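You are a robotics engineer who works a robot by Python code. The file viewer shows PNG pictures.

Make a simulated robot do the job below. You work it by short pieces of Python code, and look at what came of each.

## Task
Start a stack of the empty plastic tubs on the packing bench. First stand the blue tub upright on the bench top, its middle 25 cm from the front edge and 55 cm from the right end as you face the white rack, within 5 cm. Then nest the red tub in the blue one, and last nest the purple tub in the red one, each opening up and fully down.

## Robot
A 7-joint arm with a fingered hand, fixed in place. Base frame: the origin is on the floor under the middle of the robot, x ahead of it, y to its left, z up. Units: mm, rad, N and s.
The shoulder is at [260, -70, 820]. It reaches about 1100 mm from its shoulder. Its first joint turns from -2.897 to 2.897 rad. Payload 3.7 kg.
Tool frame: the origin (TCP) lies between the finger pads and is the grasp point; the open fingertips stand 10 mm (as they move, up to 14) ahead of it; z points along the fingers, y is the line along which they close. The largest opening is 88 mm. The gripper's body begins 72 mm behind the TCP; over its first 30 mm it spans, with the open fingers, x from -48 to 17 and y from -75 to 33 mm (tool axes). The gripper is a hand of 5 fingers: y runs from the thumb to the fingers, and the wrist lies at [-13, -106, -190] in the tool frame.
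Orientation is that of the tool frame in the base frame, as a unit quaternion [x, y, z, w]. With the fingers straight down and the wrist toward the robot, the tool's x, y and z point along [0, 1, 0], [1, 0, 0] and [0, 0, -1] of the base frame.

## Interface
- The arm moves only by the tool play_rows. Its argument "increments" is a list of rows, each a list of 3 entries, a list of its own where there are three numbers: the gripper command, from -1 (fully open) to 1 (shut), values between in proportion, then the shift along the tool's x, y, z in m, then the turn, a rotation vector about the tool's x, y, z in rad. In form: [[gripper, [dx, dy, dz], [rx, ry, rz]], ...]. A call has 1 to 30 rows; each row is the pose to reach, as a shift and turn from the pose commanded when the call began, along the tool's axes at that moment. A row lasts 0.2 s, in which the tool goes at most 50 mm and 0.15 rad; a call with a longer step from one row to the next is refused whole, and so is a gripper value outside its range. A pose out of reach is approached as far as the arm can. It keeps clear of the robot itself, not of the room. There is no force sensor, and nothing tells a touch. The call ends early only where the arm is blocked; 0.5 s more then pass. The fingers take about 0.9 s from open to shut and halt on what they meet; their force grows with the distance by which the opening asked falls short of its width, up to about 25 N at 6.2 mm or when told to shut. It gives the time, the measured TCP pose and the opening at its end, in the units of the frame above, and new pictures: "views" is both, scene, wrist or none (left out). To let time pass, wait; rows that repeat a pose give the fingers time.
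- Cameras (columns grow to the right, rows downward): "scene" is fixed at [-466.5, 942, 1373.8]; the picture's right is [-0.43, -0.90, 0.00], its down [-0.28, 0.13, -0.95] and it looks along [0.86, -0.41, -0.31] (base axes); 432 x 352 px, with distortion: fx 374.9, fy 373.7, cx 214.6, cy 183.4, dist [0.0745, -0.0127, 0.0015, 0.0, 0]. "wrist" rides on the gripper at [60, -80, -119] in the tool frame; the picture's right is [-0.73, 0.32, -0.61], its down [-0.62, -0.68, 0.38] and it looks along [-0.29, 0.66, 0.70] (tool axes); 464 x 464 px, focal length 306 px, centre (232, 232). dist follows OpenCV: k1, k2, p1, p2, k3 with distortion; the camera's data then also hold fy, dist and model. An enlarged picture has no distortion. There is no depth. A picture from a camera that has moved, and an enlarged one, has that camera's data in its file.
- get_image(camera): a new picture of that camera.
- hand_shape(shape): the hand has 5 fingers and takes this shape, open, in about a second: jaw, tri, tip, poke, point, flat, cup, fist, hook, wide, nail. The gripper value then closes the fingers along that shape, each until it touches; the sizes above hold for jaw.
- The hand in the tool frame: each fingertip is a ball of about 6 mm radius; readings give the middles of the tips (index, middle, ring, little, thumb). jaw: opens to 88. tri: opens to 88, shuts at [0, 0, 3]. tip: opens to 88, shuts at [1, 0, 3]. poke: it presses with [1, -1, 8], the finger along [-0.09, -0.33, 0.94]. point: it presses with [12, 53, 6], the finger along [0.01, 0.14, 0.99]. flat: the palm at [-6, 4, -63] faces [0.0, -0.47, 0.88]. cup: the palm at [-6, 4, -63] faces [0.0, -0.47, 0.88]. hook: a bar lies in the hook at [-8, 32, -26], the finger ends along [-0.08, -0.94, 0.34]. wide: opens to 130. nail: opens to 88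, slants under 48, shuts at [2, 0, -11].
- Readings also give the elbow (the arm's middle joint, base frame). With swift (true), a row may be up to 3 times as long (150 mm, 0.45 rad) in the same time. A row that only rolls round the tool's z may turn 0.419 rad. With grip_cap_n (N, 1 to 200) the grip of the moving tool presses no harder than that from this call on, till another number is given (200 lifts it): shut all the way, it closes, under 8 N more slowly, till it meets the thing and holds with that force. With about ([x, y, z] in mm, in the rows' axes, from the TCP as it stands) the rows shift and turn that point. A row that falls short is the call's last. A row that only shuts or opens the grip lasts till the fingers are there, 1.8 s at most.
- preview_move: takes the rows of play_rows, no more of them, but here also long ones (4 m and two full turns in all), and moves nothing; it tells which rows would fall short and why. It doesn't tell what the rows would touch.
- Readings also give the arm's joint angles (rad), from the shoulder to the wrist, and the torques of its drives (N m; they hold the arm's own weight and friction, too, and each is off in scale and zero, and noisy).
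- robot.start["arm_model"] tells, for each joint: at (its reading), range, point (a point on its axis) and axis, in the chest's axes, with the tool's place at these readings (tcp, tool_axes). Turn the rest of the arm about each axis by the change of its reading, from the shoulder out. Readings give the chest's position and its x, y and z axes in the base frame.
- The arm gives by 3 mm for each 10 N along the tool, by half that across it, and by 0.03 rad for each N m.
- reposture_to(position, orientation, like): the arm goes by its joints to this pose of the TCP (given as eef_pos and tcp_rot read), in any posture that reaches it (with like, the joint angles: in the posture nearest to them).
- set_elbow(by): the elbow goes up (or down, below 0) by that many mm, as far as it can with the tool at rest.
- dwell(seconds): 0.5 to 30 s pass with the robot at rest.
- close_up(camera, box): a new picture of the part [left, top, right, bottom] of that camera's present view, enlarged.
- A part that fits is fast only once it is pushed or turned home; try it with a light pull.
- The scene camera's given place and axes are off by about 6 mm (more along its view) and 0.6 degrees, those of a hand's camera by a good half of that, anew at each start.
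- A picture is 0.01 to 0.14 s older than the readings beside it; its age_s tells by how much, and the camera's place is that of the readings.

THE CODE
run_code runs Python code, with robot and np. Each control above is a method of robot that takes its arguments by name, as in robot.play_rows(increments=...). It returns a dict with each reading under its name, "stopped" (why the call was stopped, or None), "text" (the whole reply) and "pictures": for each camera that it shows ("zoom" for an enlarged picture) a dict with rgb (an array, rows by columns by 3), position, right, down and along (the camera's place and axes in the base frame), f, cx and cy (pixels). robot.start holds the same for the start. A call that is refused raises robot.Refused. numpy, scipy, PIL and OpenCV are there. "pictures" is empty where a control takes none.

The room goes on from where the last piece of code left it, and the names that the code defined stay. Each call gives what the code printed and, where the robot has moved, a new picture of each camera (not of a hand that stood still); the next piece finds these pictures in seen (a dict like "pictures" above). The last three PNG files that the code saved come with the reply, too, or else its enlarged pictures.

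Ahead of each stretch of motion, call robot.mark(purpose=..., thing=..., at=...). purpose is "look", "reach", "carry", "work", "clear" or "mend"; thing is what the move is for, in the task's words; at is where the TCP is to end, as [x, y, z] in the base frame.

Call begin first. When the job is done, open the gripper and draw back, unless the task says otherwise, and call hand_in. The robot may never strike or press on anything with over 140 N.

Request:
begin()

```text
The code runs in /workdir/runs/start0.
time_s: 0.0
eef_pos: [446.7, 181.9, 1292.6]
tcp_rot: [0.706, 0.708, 0.0, 0.001]
grip_width: 87.5
shape: jaw
fingertips: [[5.6, 48.9, 1.8], [-8.4, 50.3, 3.4], [-23.6, 49.8, -0.5], [-36.9, 48.4, -15.9], [0.1, -50.7, 1.4]]
joint angles: [0.019, -0.492, 0.56, 1.475, -0.072, 1.531, 0.543]
joint torques: [0.15, 5.65, -2.88, -7.99, -0.21, -0.53, -0.05]
elbow: [70.7, -42.3, 1248.5]
chest position: [260.9, 1.0, 820.8]
chest axes: [[1.0, 0.0004, -0.0006], [-0.0004, 1.0, 0.0], [0.0006, 0.0, 1.0]]
at 0 s; pictures: scene, wrist
```

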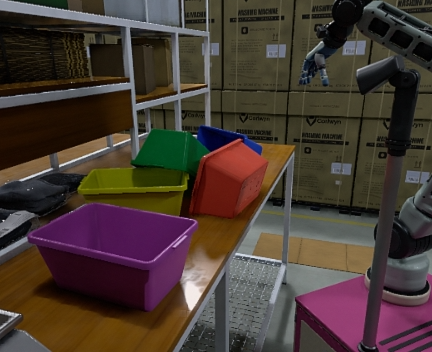

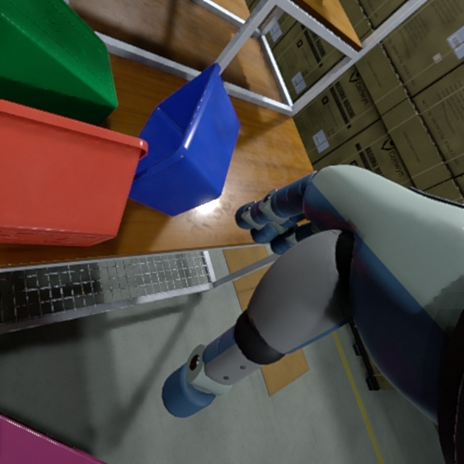

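```python
import numpy as np, json
from PIL import Image
print(robot.start.keys())
print(robot.start['arm_model'])
for k,p in robot.start['pictures'].items():
    print(k,{a:b for a,b in p.items() if a!='rgb'})
    Image.fromarray(p['rgb']).resize((p['rgb'].shape[1]*3,p['rgb'].shape[0]*3),Image.LANCZOS).save(k+'0.png')
print(robot.start['text'])
```

```text
dict_keys(['stopped', 'text', 'time_s', 'eef_pos', 'tcp_rot', 'grip_width', 'shape', 'fingertips', 'joint angles', 'joint torques', 'elbow', 'chest position', 'chest axes', 'pictures', 'arm_model'])
{'at': [0.01833, -0.49236, 0.56095, 1.47515, -0.07208, 1.53013, 0.54297], 'range': [[-2.86234, 2.86234], [-1.46608, 2.05949], [-2.56563, 2.56563], [0.03491, 2.56563], [-2.86234, 2.86234], [-2.00713, 2.00713], [-3.00197, 3.00197]], 'point': [[-0.4, -70.0, -159.5], [-0.5, -70.0, 0.5], [-66.7, -68.8, 123.7], [-189.5, -44.3, 428.1], [-118.7, 22.4, 527.1], [80.1, 167.7, 663.0], [122.3, 167.7, 607.1]], 'axis': [[0.0006, 0.0, -1.0], [0.0183, 0.9998, 0.0], [-0.4732, 0.0087, 0.8809], [-0.4531, 0.8552, -0.2518], [0.7069, 0.5167, 0.483], [-0.4127, 0.8559, -0.3116], [0.6027, 0.0001, -0.798]], 'slides': [False, False, False, False, False, False, False], 'tcp': [186.2, 180.3, 473.3], 'tool_axes': [[-0.0005, 1.0, -0.0003], [1.0, 0.0005, 0.001], [0.001, -0.0003, -1.0]]}
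scene {'position': array([-466.5,  942. , 1373.8]), 'right': array([-0.4276, -0.904 ,  0.    ]), 'down': array([-0.2841,  0.1344, -0.9493]), 'along': array([ 0.8582, -0.4059, -0.3143]), 'f': 374.9, 'cx': 214.6, 'cy': 183.4, 'fy': 373.7, 'dist': array([ 0.0745, -0.0127,  0.0015,  0.    ,  0.    ]), 'model': 'radial', 'age_s': 0.062}
wrist {'position': array([ 366.5,  239.8, 1409.6]), 'right': array([ 0.3225, -0.7265,  0.6069]), 'down': array([-0.681 , -0.6233, -0.3842]), 'along': array([ 0.6574, -0.2894, -0.6957]), 'f': 305.9, 'cx': 232.0, 'cy': 232.0, 'age_s': 0.032}
time_s: 0.0
eef_pos: [446.7, 181.9, 1292.6]
tcp_rot: [0.706, 0.708, 0.0, 0.001]
grip_width: 87.5
shape: jaw
fingertips: [[5.6, 48.9, 1.8], [-8.4, 50.3, 3.4], [-23.6, 49.8, -0.5], [-36.9, 48.4, -15.9], [0.1, -50.7, 1.4]]
joint angles: [0.019, -0.492, 0.56, 1.475, -0.072, 1.531, 0.543]
joint torques: [0.15, 5.65, -2.88, -7.99, -0.21, -0.53, -0.05]
elbow: [70.7, -42.3, 1248.5]
chest position: [260.9, 1.0, 820.8]
chest axes: [[1.0, 0.0004, -0.0006], [-0.0004, 1.0, 0.0], [0.0006, 0.0, 1.0]]
at 0 s; pictures: scene0.png, wrist0.png
```

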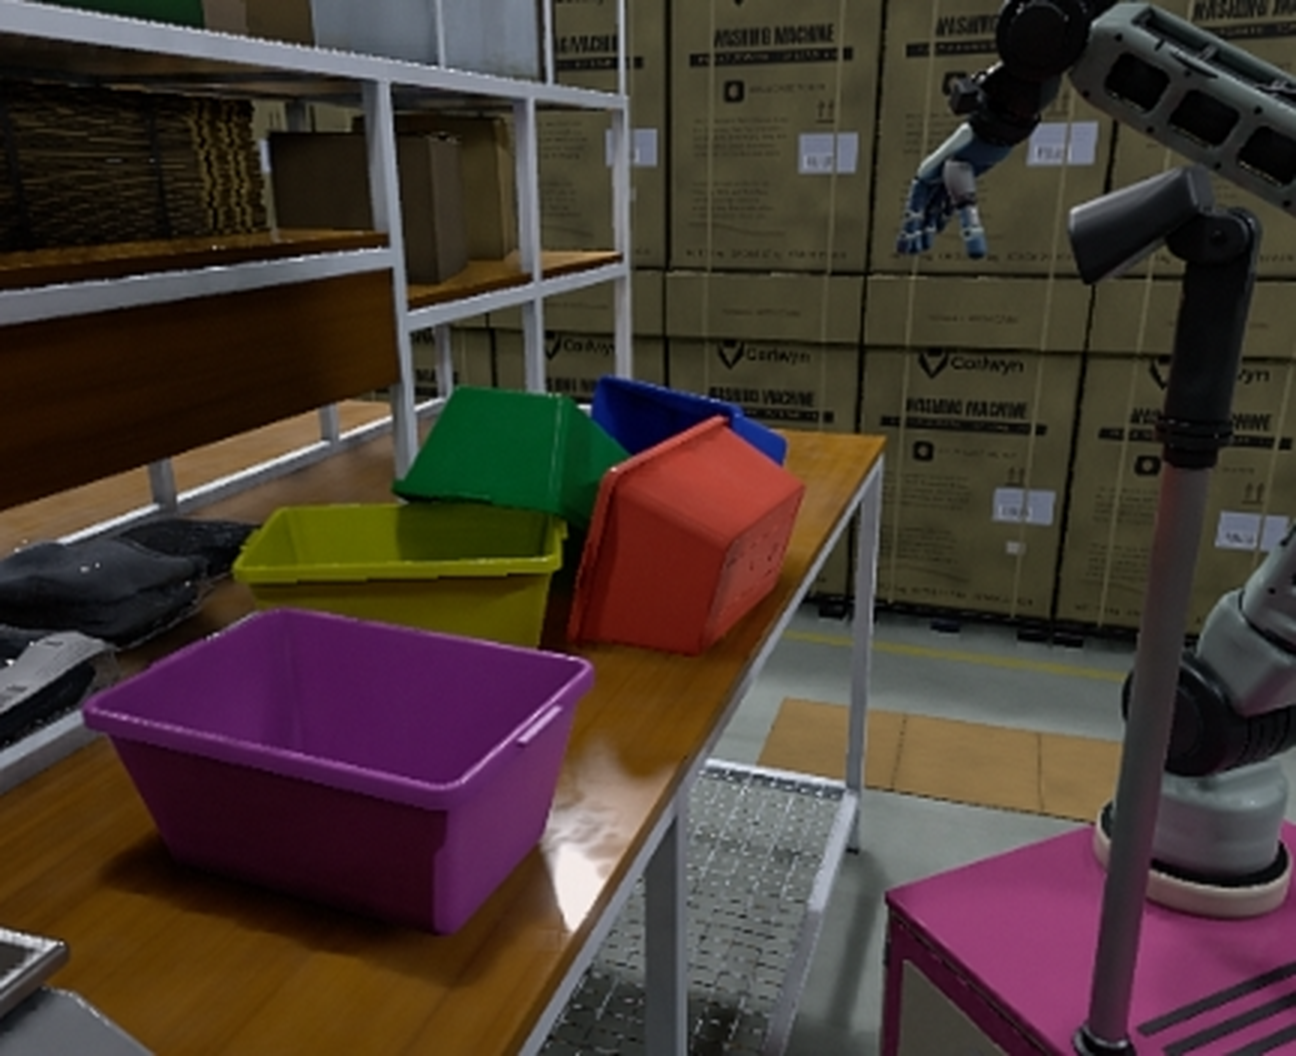

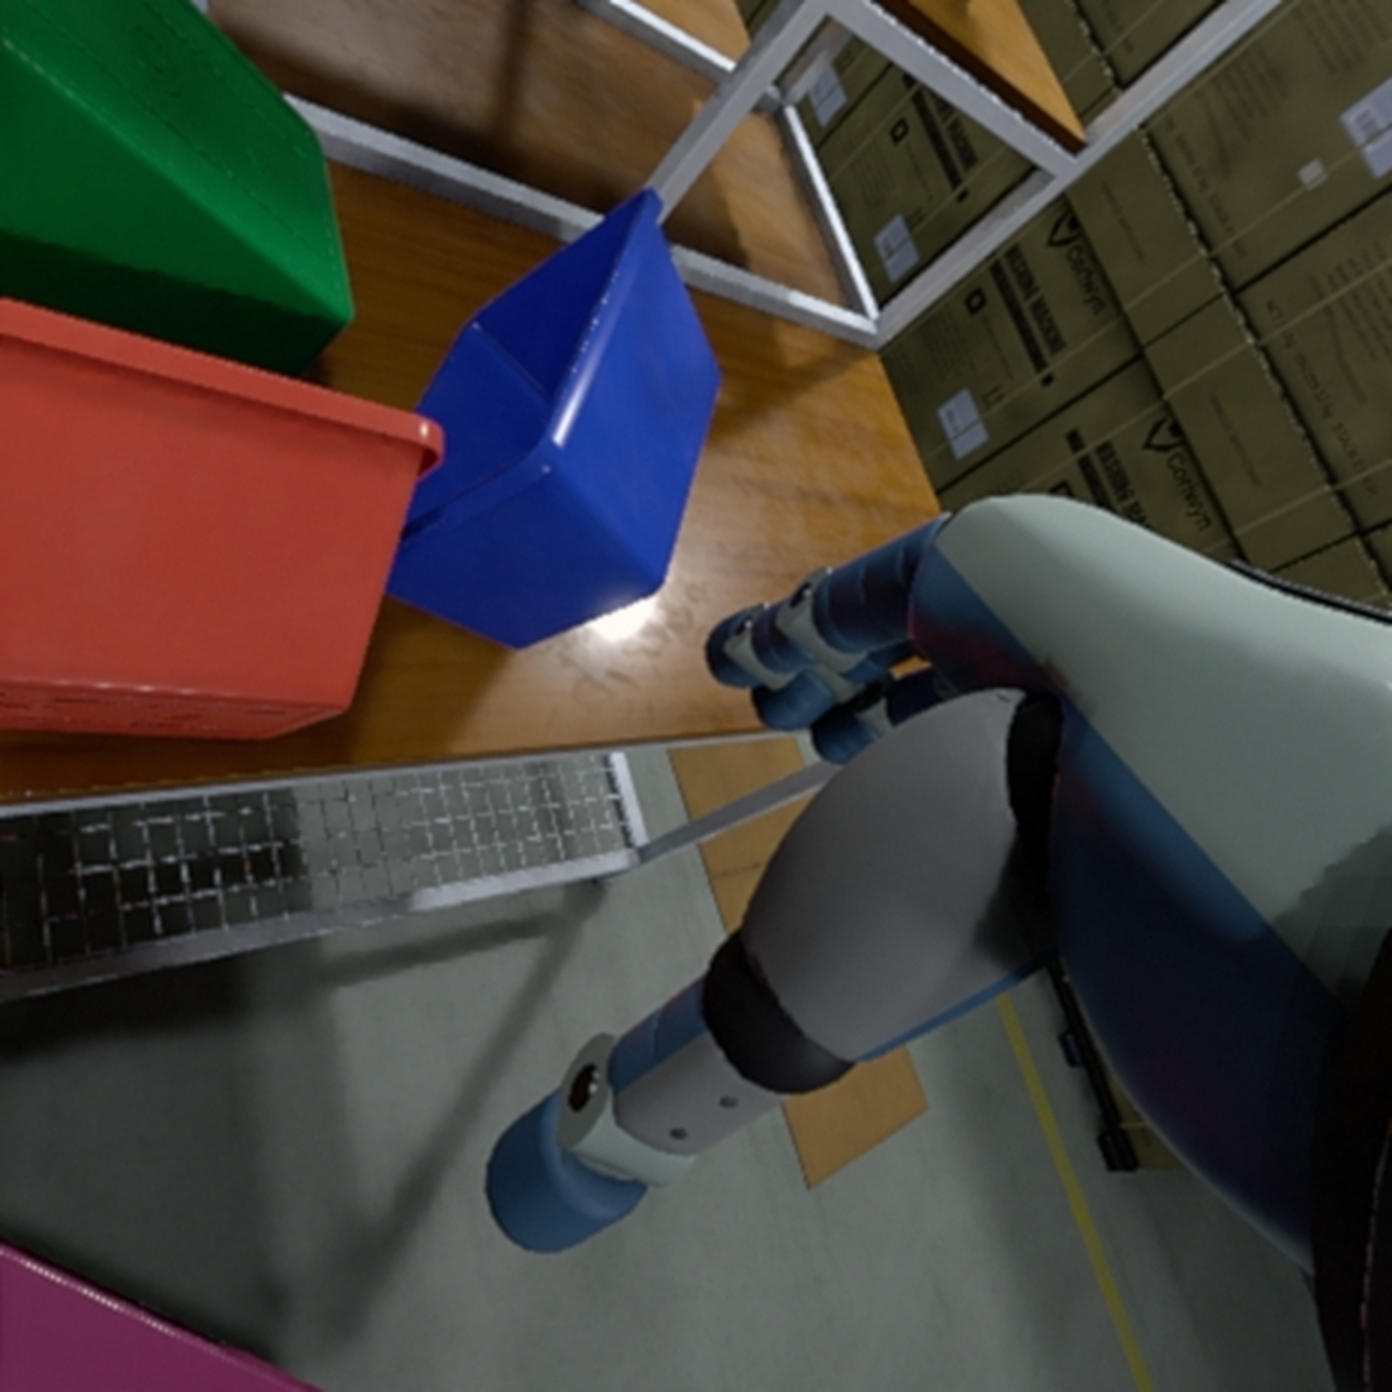

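```python
import cv2
from scipy.spatial.transform import Rotation as Rot
np.set_printoptions(precision=3,suppress=True)
P={}
def cu(cam,box,name):
    r=robot.close_up(camera=cam,box=box)
    p=r['pictures']['zoom']; P[name]=p
    Image.fromarray(p['rgb']).save(name+'.png')
    print(name,p['rgb'].shape,{a:b for a,b in p.items() if a!='rgb'})
    return p
cu('scene',[170,110,300,230],'s1')
cu('scene',[10,180,220,330],'s2')
cu('scene',[60,110,210,230],'s3')
```

```text
s1 (349, 432, 3) {'position': array([-466.5,  942. , 1373.8]), 'right': array([-0.428, -0.904,  0.   ]), 'down': array([-0.284,  0.134, -0.949]), 'along': array([ 0.858, -0.406, -0.314]), 'f': 1090.1, 'cx': 157.0, 'cy': 213.6, 'age_s': 0.062}
s2 (349, 432, 3) {'position': array([-466.5,  942. , 1373.8]), 'right': array([-0.428, -0.904,  0.   ]), 'down': array([-0.284,  0.134, -0.949]), 'along': array([ 0.858, -0.406, -0.314]), 'f': 786.5, 'cx': 420.6, 'cy': 25.9, 'age_s': 0.062}
s3 (349, 432, 3) {'position': array([-466.5,  942. , 1373.8]), 'right': array([-0.428, -0.904,  0.   ]), 'down': array([-0.284,  0.134, -0.949]), 'along': array([ 0.858, -0.406, -0.314]), 'f': 1090.1, 'cx': 444.6, 'cy': 213.6, 'age_s': 0.062}
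at 0 s; pictures: s1.png, s2.png, s3.png
```

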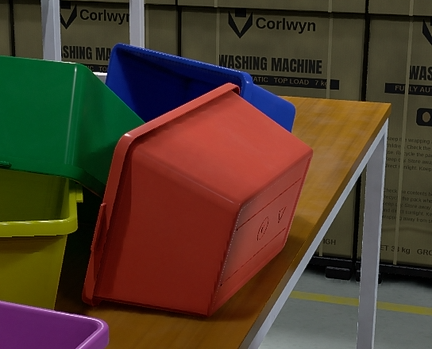

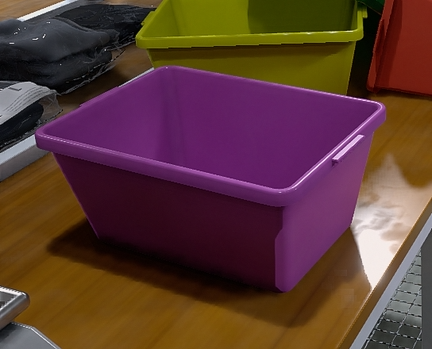

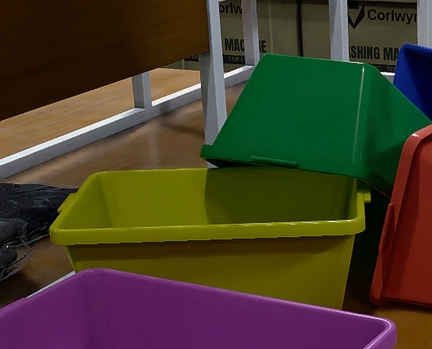

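```python
def mosaic(cam,box,scale,name,save=True):
    # returns a pinhole picture dict, composite of close-ups
    base=robot.get_image(camera=cam)['pictures'][cam]
    H,W=base['rgb'].shape[:2]
    f=base['f']*scale
    l,t,r,b=box
    w=int((r-l)*scale);h=int((b-t)*scale)
    cx=(base['cx']-l)*scale; cy=(base['cy']-t)*scale
    out=np.zeros((h,w,3),np.uint8); best=np.full((h,w),-1e9)
    tw=W/scale; th=H/scale
    nx=max(1,int(np.ceil((r-l)/(tw*0.85)))); ny=max(1,int(np.ceil((b-t)/(th*0.85))))
    U,V=np.meshgrid(np.arange(w),np.arange(h))
    for i in range(nx):
        for j in range(ny):
            x0=l+(r-l)*(i+.5)/nx; y0=t+(b-t)*(j+.5)/ny
            x0=min(max(x0,tw/2),W-tw/2); y0=min(max(y0,th/2),H-th/2)
            p=robot.close_up(camera=cam,box=[x0-tw/2,y0-th/2,x0+tw/2,y0+th/2])['pictures']['zoom']
            mx=((U-cx)/f*p['f']+p['cx']).astype(np.float32); my=((V-cy)/f*p['f']+p['cy']).astype(np.float32)
            hh,ww=p['rgb'].shape[:2]
            d=np.minimum(np.minimum(mx,ww-1-mx),np.minimum(my,hh-1-my))
            im=cv2.remap(p['rgb'],mx,my,cv2.INTER_LINEAR)
            m=(d>best)&(d>=0); out[m]=im[m]; best[m]=d[m]
    q={k:np.array(p[k]) for k in('position','right','down','along')}
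    q.update(f=f,cx=cx,cy=cy,rgb=out)
    P[name]=q
    if save: Image.fromarray(out).save(name+'.png')
    return q
def ray(p,u,v):
    if 'dist' in p:
        K=np.array([[p['f'],0,p['cx']],[0,p['fy'],p['cy']],[0,0,1]])
        x,y=cv2.undistortPoints(np.array([[[u,v]]],float),K,np.array(p['dist']))[0,0]
    else: x,y=(u-p['cx'])/p['f'],(v-p['cy'])/p['f']
    d=p['right']*x+p['down']*y+p['along']
    return np.array(p['position'],float),d/np.linalg.norm(d)
def proj(p,X):
    X=np.atleast_2d(X)-p['position']
    z=X@p['along']; x=X@p['right']/z; y=X@p['down']/z
    if 'dist' in p:
        k1,k2,p1,p2,k3=p['dist']; r2=x*x+y*y; s=1+k1*r2+k2*r2*r2
        x,y=x*s+2*p1*x*y+p2*(r2+2*x*x), y*s+p1*(r2+2*y*y)+2*p2*x*y
        return np.c_[x*p['f']+p['cx'],y*p['fy']+p['cy']]
    return np.c_[x*p['f']+p['cx'],y*p['f']+p['cy']]
def onz(p,u,v,z):
    o,d=ray(p,u,v); return o+d*(z-o[2])/d[2]
def tri(*obs):
    A=np.zeros((3,3));b=np.zeros(3);R=[]
    for p,u,v in obs:
        o,d=ray(p,u,v);M=np.eye(3)-np.outer(d,d);A+=M;b+=M@o;R.append((o,M))
    X=np.linalg.solve(A,b)
    return X,[round(float(np.linalg.norm(M@(X-o))),1) for o,M in R]
mosaic('scene',[70,110,310,230],6,'S0')
mosaic('scene',[0,170,260,352],5,'S1')
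mosaic('wrist',[0,0,340,290],4,'W0')
```

```text
at 0 s; pictures: S0.png, S1.png, W0.png
```

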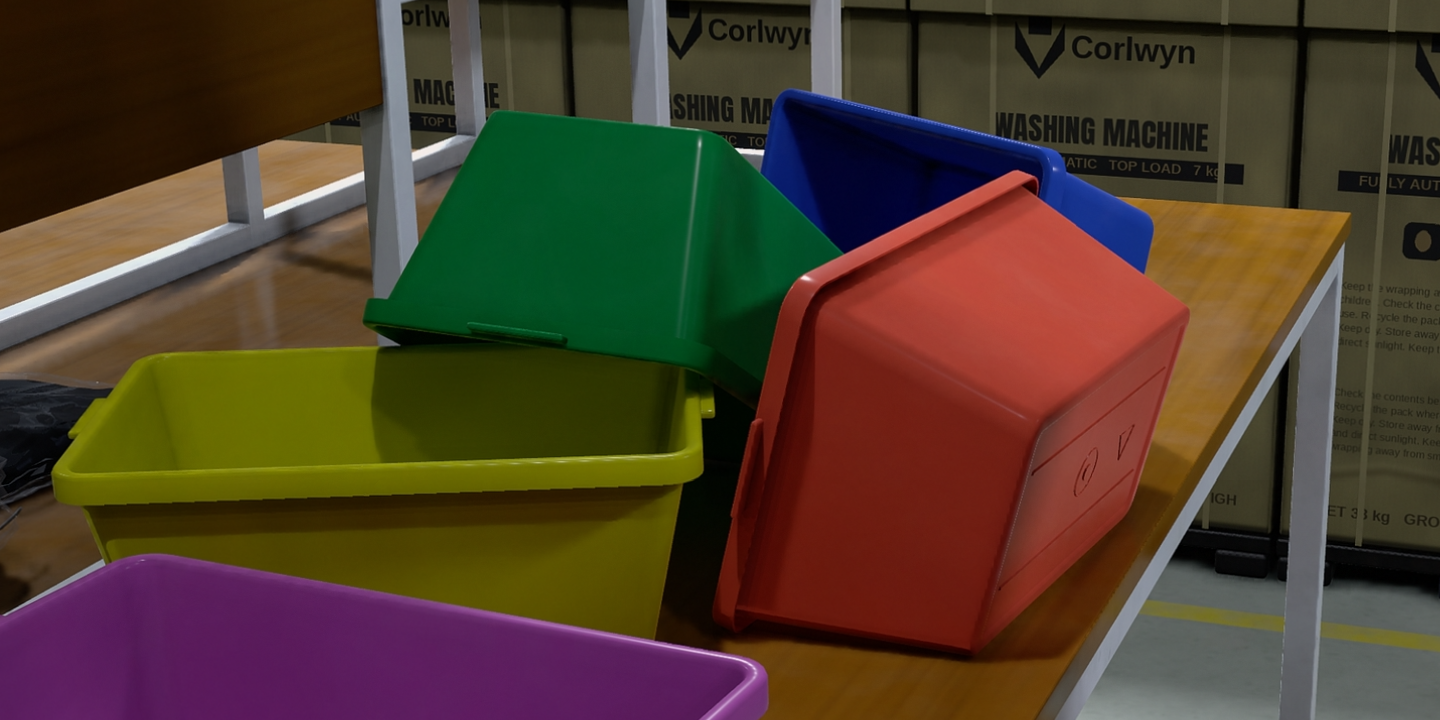

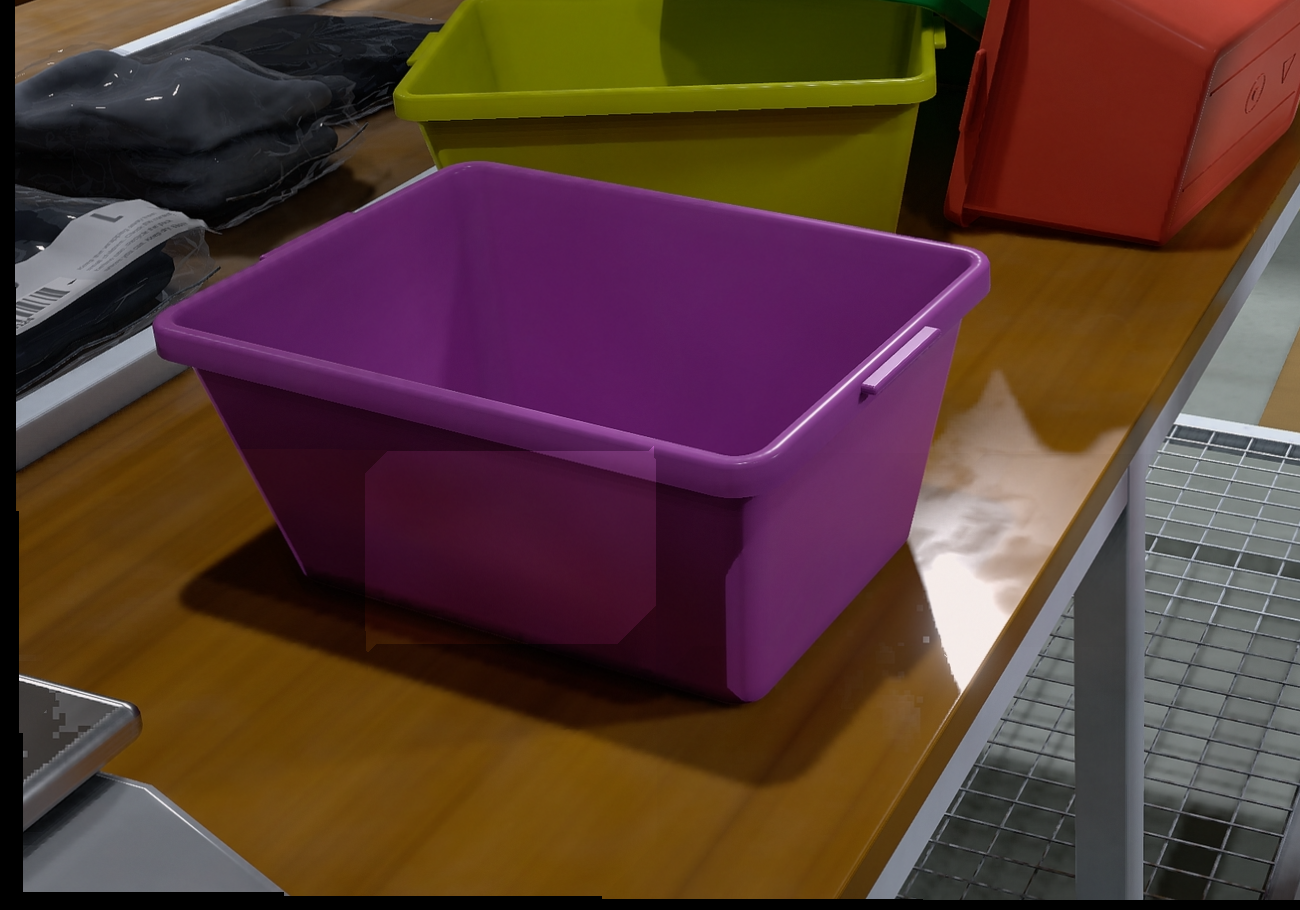

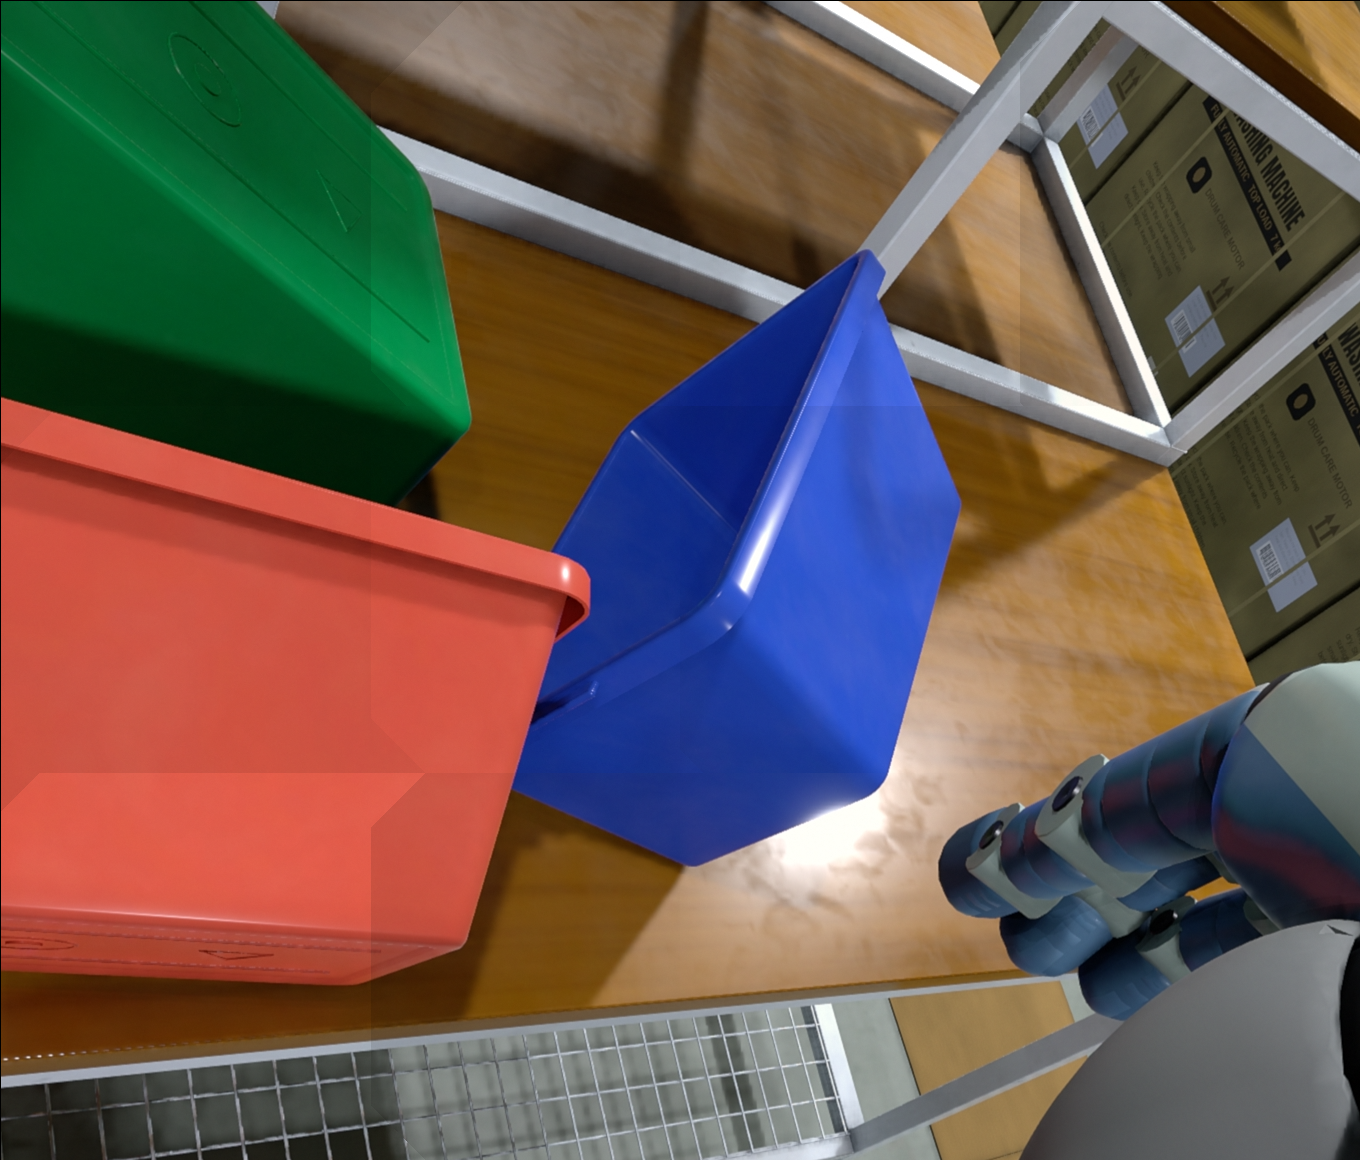

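```python
S0,S1,W0=P['S0'],P['S1'],P['W0']
for n,a,b in [('red rim far',(1025,175),(578,568)),('red bot far',(1186,312),(463,942)),('blue rim near',(1052,155),(735,595)),('blue rim far',(787,93),(866,253)),('blue bot near',(1150,220),(880,785))]:
    print(n,tri((S0,*a),(W0,*b)))
# bench front edge
for z in [700,750,780,800,850]:
    print(z,'scene',onz(S0,1350,213,z),onz(S0,1035,720,z),onz(S1,835,897,z),onz(S0,1130,197,z),'wrist',onz(W0,0,1058,z),onz(W0,1000,970,z),onz(W0,1172,472,z),onz(W0,1253,680,z))
```

```text
red rim far (array([ 688.521,  286.206, 1098.247]), [6.3, 6.3])
red bot far (array([ 583.52 ,  236.194, 1035.003]), [6.3, 6.3])
blue rim near (array([ 732.975,  241.772, 1098.531]), [6.7, 6.7])
blue rim far (array([1006.961,  302.061, 1095.583]), [10.4, 10.4])
blue bot near (array([ 770.963,  141.658, 1040.36 ]), [8.0, 8.0])
700 scene [1987.647 -950.896  700.   ] [766.491 230.525 700.   ] [255.049 729.568 700.   ] [2205.588 -732.784  700.   ] wrist [568.362 355.637 700.   ] [1054.834 -132.873  700.   ] [1970.715  -92.369  700.   ] [1735.695 -313.473  700.   ]
750 scene [1805.535 -810.432  750.   ] [674.996 283.32  750.   ] [201.506 745.332 750.   ] [2007.303 -608.505  750.   ] wrist [554.138 347.475 750.   ] [1006.332 -106.614  750.   ] [1857.679  -68.963  750.   ] [1639.218 -274.489  750.   ]
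780 scene [1696.267 -726.153  780.   ] [620.098 314.998 780.   ] [169.38 754.79 780.  ] [1888.332 -533.937  780.   ] wrist [545.604 342.577 780.   ] [977.231 -90.858 780.   ] [1789.857  -54.92   780.   ] [1581.332 -251.098  780.   ]
800 scene [1623.422 -669.968  800.   ] [583.5   336.116 800.   ] [147.963 761.096 800.   ] [1809.019 -484.226  800.   ] wrist [539.915 339.312 800.   ] [957.831 -80.355 800.   ] [1744.642  -45.558  800.   ] [1542.742 -235.504  800.   ]
850 scene [1441.31  -529.503  850.   ] [492.005 388.912 850.   ] [ 94.419 776.86  850.   ] [1610.734 -359.947  850.   ] wrist [525.691 331.15  850.   ] [909.329 -54.095 850.   ] [1631.606  -22.153  850.   ] [1446.265 -196.519  850.   ]
at 0 s; pictures: none, as the robot has not moved
```

```python
from scipy.optimize import least_squares
from scipy.spatial import ConvexHull
def rrect(L,W,r,z,n=7):
    pts=[]
    for k,(sx,sy) in enumerate([(1,1),(-1,1),(-1,-1),(1,-1)]):
        a=np.linspace(k*np.pi/2,(k+1)*np.pi/2,n)
        pts.append(np.c_[sx*(L/2-r)+r*np.cos(a),sy*(W/2-r)+r*np.sin(a),np.full(n,z)])
    return np.vstack(pts)
# dims: L,W,H,hl,lipw,taper,r
def curves(d):
    L,W,H,hl,lw,tp,r=d
    return dict(top=rrect(L,W,r,H-1.5),lipb=rrect(L,W,r,H-hl),wtop=rrect(L-2*lw,W-2*lw,max(r-lw,3),H-1),
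                bot=rrect(L-2*lw-2*tp,W-2*lw-2*tp,max(r-lw,3),1.0))
def T_up(x,y,yaw,zt):
    return Rot.from_euler('z',yaw).as_matrix(),np.array([x,y,zt])
def T_side(x,y,yaw,zt,d):
    # lies on long side (tub -y side down); opening faces heading yaw; (x,y) is below the middle of the lower bottom edge
    L,W,H,hl,lw,tp,r=d
    w=W-2*lw-2*tp
    a=np.arctan2(W/2-w/2,H-hl)
    h=np.array([np.cos(yaw),np.sin(yaw),0]);up=np.array([0,0,1.])
    z=h*np.cos(a)+up*np.sin(a); y_=-h*np.sin(a)+up*np.cos(a); x_=np.cross(y_,z)
    R=np.c_[x_,y_,z]
    return R,np.array([x,y,zt])+y_*w/2
def segd(pts,poly,closed=True):
    A=poly if closed else poly[:-1]; B=np.roll(poly,-1,0) if closed else poly[1:]
    AB=B-A; n2=(AB**2).sum(1)+1e-12
    out=[]
    for q in np.atleast_2d(pts):
        t=np.clip(((q-A)*AB).sum(1)/n2,0,1); D=q-(A+t[:,None]*AB); dd=np.hypot(*D.T); i=dd.argmin()
        out.append(dd[i]*np.sign(AB[i,0]*D[i,1]-AB[i,1]*D[i,0]))
    return np.array(out)
def tubpoly(p,T,d,kind):
    C=curves(d);R,t=T
    pj=lambda k:proj(p,C[k]@R.T+t)
    if kind in C: return pj(kind)
    q=np.vstack([pj('top'),pj('lipb')]) if kind=='lip' else np.vstack([pj('wtop'),pj('bot')])
    return q[ConvexHull(q).vertices]
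def corr(p,c):
    R=Rot.from_rotvec(c[3:]).as_matrix()
    q=dict(p); q['position']=np.array(p['position'])+c[:3]
    B=np.c_[p['right'],p['down'],p['along']]; U,_,Vt=np.linalg.svd(B); B=R@U@Vt
    q['right'],q['down'],q['along']=B.T
    return q
def draw(p,items,name,pts=None,lines=None,crop=None,sc=1):
    im=p['rgb'].copy()
    if sc!=1: im=cv2.resize(im,None,fx=sc,fy=sc,interpolation=cv2.INTER_CUBIC)
    for T,d in items:
        for k in('top','lipb','bot','body'):
            cv2.polylines(im,[np.round(((tubpoly(p,T,d,k)+.5)*sc-.5)*16).astype(np.int32)],True,(255,255,255),1,cv2.LINE_AA,4)
    for l in lines or []:
        cv2.polylines(im,[np.round(((proj(p,l)+.5)*sc-.5)*16).astype(np.int32)],False,(0,255,255),1,cv2.LINE_AA,4)
    for q in (pts if pts is not None else []): cv2.circle(im,(int(round(q[0]*sc)),int(round(q[1]*sc))),3,(255,255,0),1)
    if crop: im=im[crop[1]:crop[3],crop[0]:crop[2]]
    Image.fromarray(im).save(name+'.png')
OBS=[('S1','purple','lip',[(200,288),(400,187),(470,161),(600,183),(900,235),(989,268),(154,330),(200,368),(700,492),(975,303)]),
('S1','purple','top',[(300,352),(600,433),(850,372)]),
('S1','purple','body',[(205,392),(295,555),(400,604),(700,690),(750,702),(800,655),(890,562),(915,515),(955,340)]),
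('S0','red','lip',[(850,251),(1000,178),(1020,171),(785,300),(765,385),(722,565),(714,610),(730,629)]),
('S0','red','lipb',[(900,243),(1000,195),(797,330),(745,575)]),
('S0','red','body',[(1060,214),(1170,294),(1189,315),(1170,385),(1135,495),(1100,540),(1000,635),(930,648),(800,628)]),
('S0','red','bot',[(1100,376),(1020,470),(985,610)]),
('W0','red','lip',[(20,403),(300,480),(540,548),(590,590),(575,628)]),
('W0','red','lipb',[(20,447),(300,521),(520,580)]),
('W0','red','body',[(545,675),(480,895),(420,963),(300,984),(50,973)]),
('W0','red','bot',[(100,922),(400,942)]),
('S0','blue','lip',[(790,90),(850,102),(1030,144),(1063,165),(765,150),(773,110)]),
('S0','blue','body',[(1090,184),(1140,208),(1153,228),(1148,255)]),
('W0','blue','lip',[(866,250),(800,293),(660,402),(605,460),(560,540),(884,275)]),
('W0','blue','lipb',[(850,365),(770,550),(680,660)]),
('W0','blue','body',[(895,345),(950,475),(945,565),(895,745),(840,810),(730,853),(650,848),(540,801)]),
]
EDGE=[('S0','front',[(1340,230),(1200,455),(1045,703)]),('S1','front',[(1180,345),(1000,635),(845,882)]),('S0','end',[(1140,199),(1340,212)]),
('W0','front',[(10,1058),(500,1014),(980,972)]),('W0','end',[(1175,480),(1250,675)])]
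def unpack(x):
    s={}
    s['d']=x[:7];s['zt']=x[7];s['th'],s['vf'],s['ue']=x[8:11]
    s['cs']=x[11:17];s['cw']=x[17:23]
    s['purple']=T_up(*x[23:26],s['zt']);s['red']=T_side(*x[26:29],s['zt'],s['d']);s['blue']=T_side(*x[29:32],s['zt'],s['d'])
    s['U']=np.array([np.cos(s['th']),np.sin(s['th']),0]);s['V']=np.array([-np.sin(s['th']),np.cos(s['th']),0])
    B=lambda u,v:s['U']*u+s['V']*v+[0,0,s['zt']]
    s['front']=np.array([B(-500,s['vf']),B(s['ue']+100,s['vf'])]);s['end']=np.array([B(s['ue'],s['vf']-50),B(s['ue'],s['vf']+700)])
    return s
def cam(n,s): return corr(P[n],s['cs'] if n[0]=='S' else s['cw'])
def res(x):
    s=unpack(x);r=[]
    for n,o,k,pts in OBS: r+=list(segd(np.array(pts,float),tubpoly(cam(n,s),s[o],s['d'],k))/2.5)
    for n,o,pts in EDGE: r+=list(segd(np.array(pts,float),proj(cam(n,s),s[o]),False)/2.5)
    r+=list(s['cs'][:3]/6)+list(s['cs'][3:]/0.008)+list(s['cw'][:3]/3)+list(s['cw'][3:]/0.005)
    r+=[(s['d'][4]-9)/3,(s['d'][6]-16)/5]
    return np.array(r)
x0=np.r_[300,220,140,17,9,25,16,900,-0.785,590,1050,np.zeros(12),200,780,0.5,500,330,0.7,870,170,1.8]
x0[23:25]=onz(S1,600,480,930)[:2]
sol=least_squares(res,x0,loss='soft_l1',x_scale=np.r_[np.ones(8),.01,1,1,1,1,1,.01,.01,.01,1,1,1,.01,.01,.01,1,1,.01,1,1,.01,1,1,.01],max_nfev=200)
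x=sol.x;s=unpack(x);print(x,sol.cost);print(res(x))
for n in('S0','S1','W0'):
    draw(cam(n,s),[(s[o],s['d']) for o in('purple','red','blue') if not(n=='W0' and o=='purple')],'o'+n,pts=[q for m,o,k,pp in OBS if m==n for q in pp],lines=[s['front'],s['end']])
```

```text
[ 295.794  198.103  132.8     14.226    5.486   25.571   16.828  899.738
   -0.78   586.337 1066.847   16.904  -21.987   -0.729    0.013    0.006
   -0.003   -2.65    -0.435   -0.454   -0.002   -0.       0.006  288.258
  800.653    0.714  533.855  340.909    0.665  876.81   188.412    1.768] 32.070789648196204
[-0.289 -0.474  0.358  1.358  0.91  -0.216  0.195 -0.742 -0.741 -0.348
 -4.223 -0.78  -3.986 -0.629 -0.467  0.565  1.815 -0.101  0.171 -1.173
 -1.163  0.093 -0.181  0.303 -0.325  0.608  0.894 -0.223  0.449  0.281
 -1.019  0.131 -1.067  0.452  0.086  0.194  0.737 -0.109  0.291  0.161
 -0.432 -0.076 -0.608  0.221 -1.45   0.329  0.036 -0.531 -0.246  0.067
 -0.433 -0.793 -0.44   0.169 -0.047  0.031  0.501 -0.125 -0.05   0.933
  0.877  0.247 -0.272 -0.621  0.272  0.077  0.255 -0.433 -0.941  0.62
  0.559  0.8   -0.635  0.708 -0.232  0.649  0.568  0.866  0.086  0.19
  1.127  0.238  0.587  0.66  -0.233  0.482  0.386  0.001  0.196  0.582
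  0.775 -0.614  0.034  4.466  0.039  0.155 -0.163 -0.209  0.185  1.551
 -0.025  2.817 -3.664 -0.122  1.618  0.8   -0.345 -0.883 -0.145 -0.151
 -0.323 -0.055  1.164 -1.171  0.166]
code5:53: RuntimeWarning: invalid value encountered in cast
  cv2.polylines(im,[np.round(((proj(p,l)+.5)*sc-.5)*16).astype(np.int32)],False,(0,255,255),1,cv2.LINE_AA,4)
at 0 s; pictures: oS0.png, oS1.png, oW0.png
```

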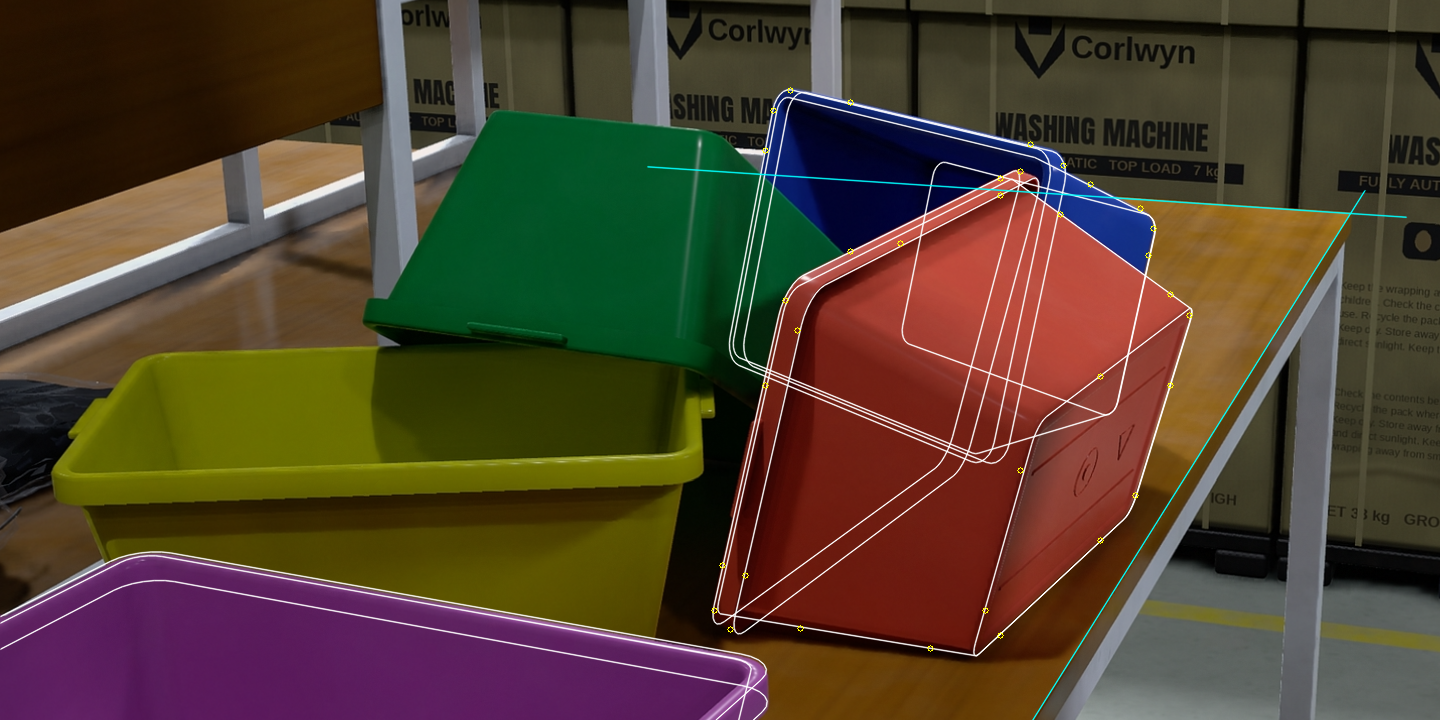

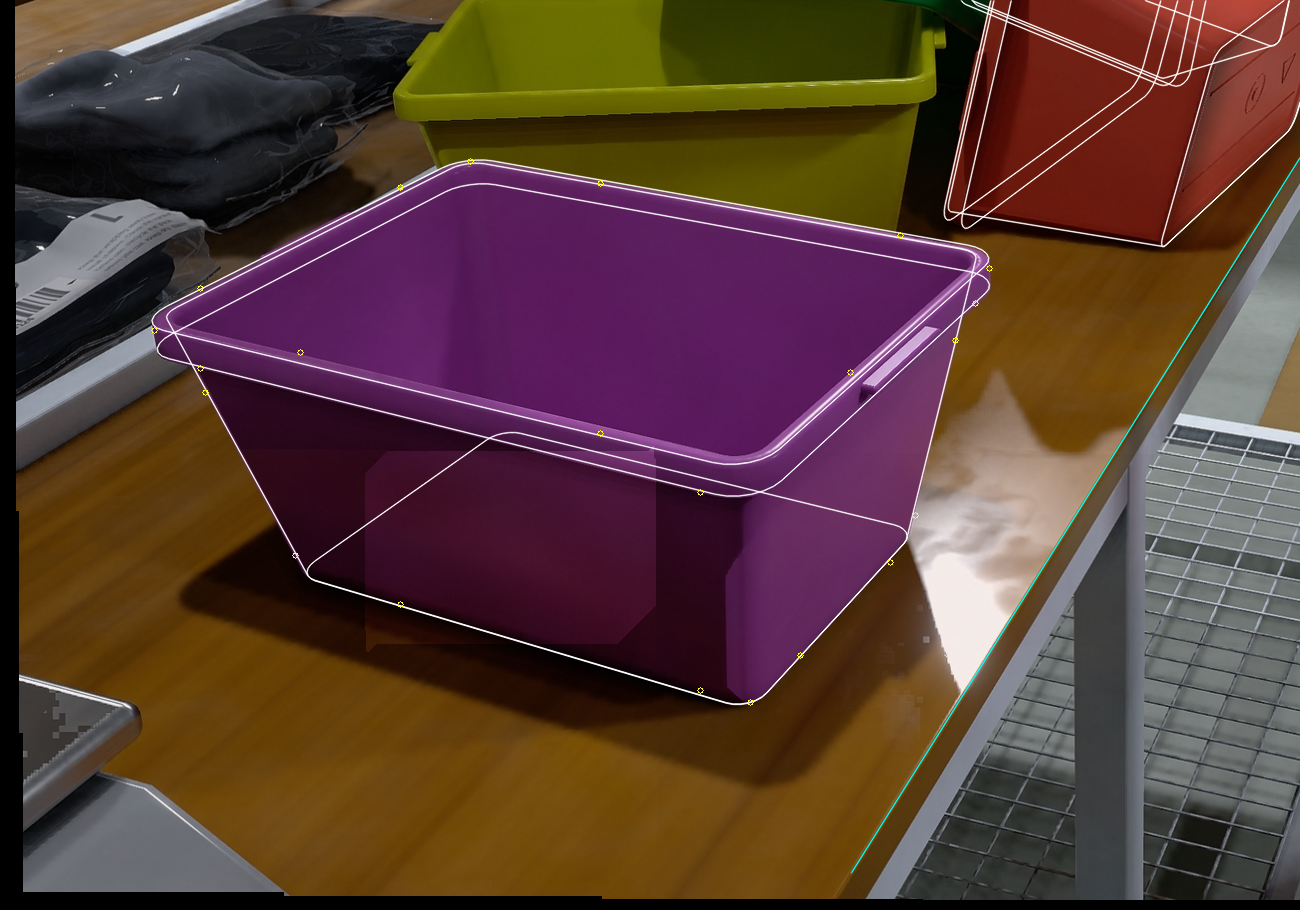

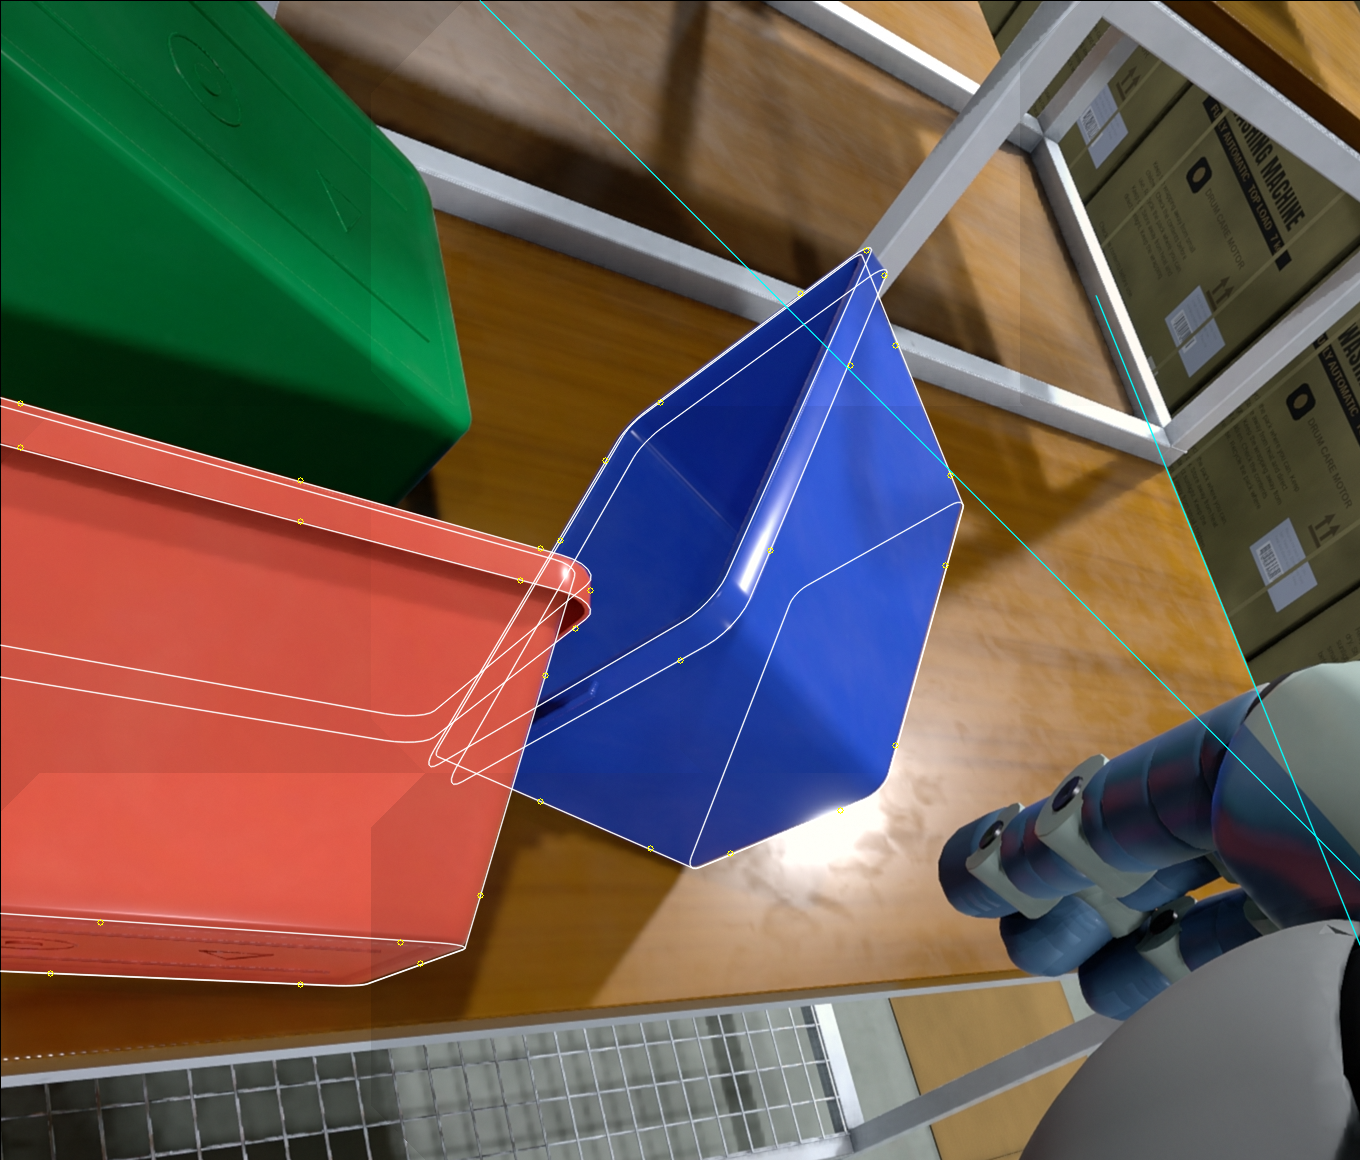

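```python
_unp=unpack
def unpack(x):
    s=_unp(x)
    B=lambda u,v:s['U']*u+s['V']*v+[0,0,s['zt']]
    s['front']=np.array([B(u,s['vf']) for u in np.linspace(-600,s['ue']+100,3)])
    s['frontW']=np.array([B(u,s['vf']) for u in np.linspace(50,s['ue']+100,3)])
    return s
EDGE[3]=('W0','frontW',EDGE[3][2])
OBS[1]=('S1','purple','top',[(850,380)])
xs=np.r_[np.ones(8),.01,1,1,1,1,1,.01,.01,.01,1,1,1,.01,.01,.01,1,1,.01,1,1,.01,1,1,.01]
sol=least_squares(res,x,loss='soft_l1',x_scale=xs,max_nfev=200)
x=sol.x;s=unpack(x);print(x,sol.cost);print(res(x)[-27:])
mosaic('scene',[280,0,432,130],6,'S2')
def Rq(q): return Rot.from_quat(q).as_matrix()
st=robot.start
tips=np.array(st['fingertips'])@Rq(st['tcp_rot']).T+st['eef_pos']
draw(P['S2'],[],'oS2',pts=proj(cam('S2',s),tips))
print(proj(cam('S2',s),tips),proj(P['S2'],tips))
draw(cam('W0',s),[(s[o],s['d']) for o in('red','blue')],'oW0',lines=[s['frontW'],s['end']],pts=proj(cam('W0',s),tips))
```

```text
[ 305.173  204.018  135.821   14.234    5.888   26.16    18.197  887.861
   -0.783  593.878 1101.742   -0.197   -0.341   -1.918    0.014    0.004
   -0.006    0.049    0.085    0.462   -0.002   -0.003    0.002  291.777
  817.14     0.706  542.351  343.816    0.662  894.854  185.786    1.764] 15.856780381696925
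[ 0.018  0.458  0.71  -0.654  0.064  0.103 -0.173 -0.303 -0.244 -0.309
  0.067  1.175 -0.593 -0.033 -0.057 -0.32   1.795  0.449 -0.806  0.016
  0.028  0.154 -0.418 -0.638  0.353 -1.037  0.439]
[[120.364 492.639]
 [140.316 494.559]
 [164.945 485.621]
 [189.209 454.011]
 [261.429 503.221]] [[133.187 525.423]
 [153.078 527.552]
 [177.756 518.943]
 [202.307 487.791]
 [273.939 537.969]]
at 0 s; pictures: S2.png, oS2.png, oW0.png
```

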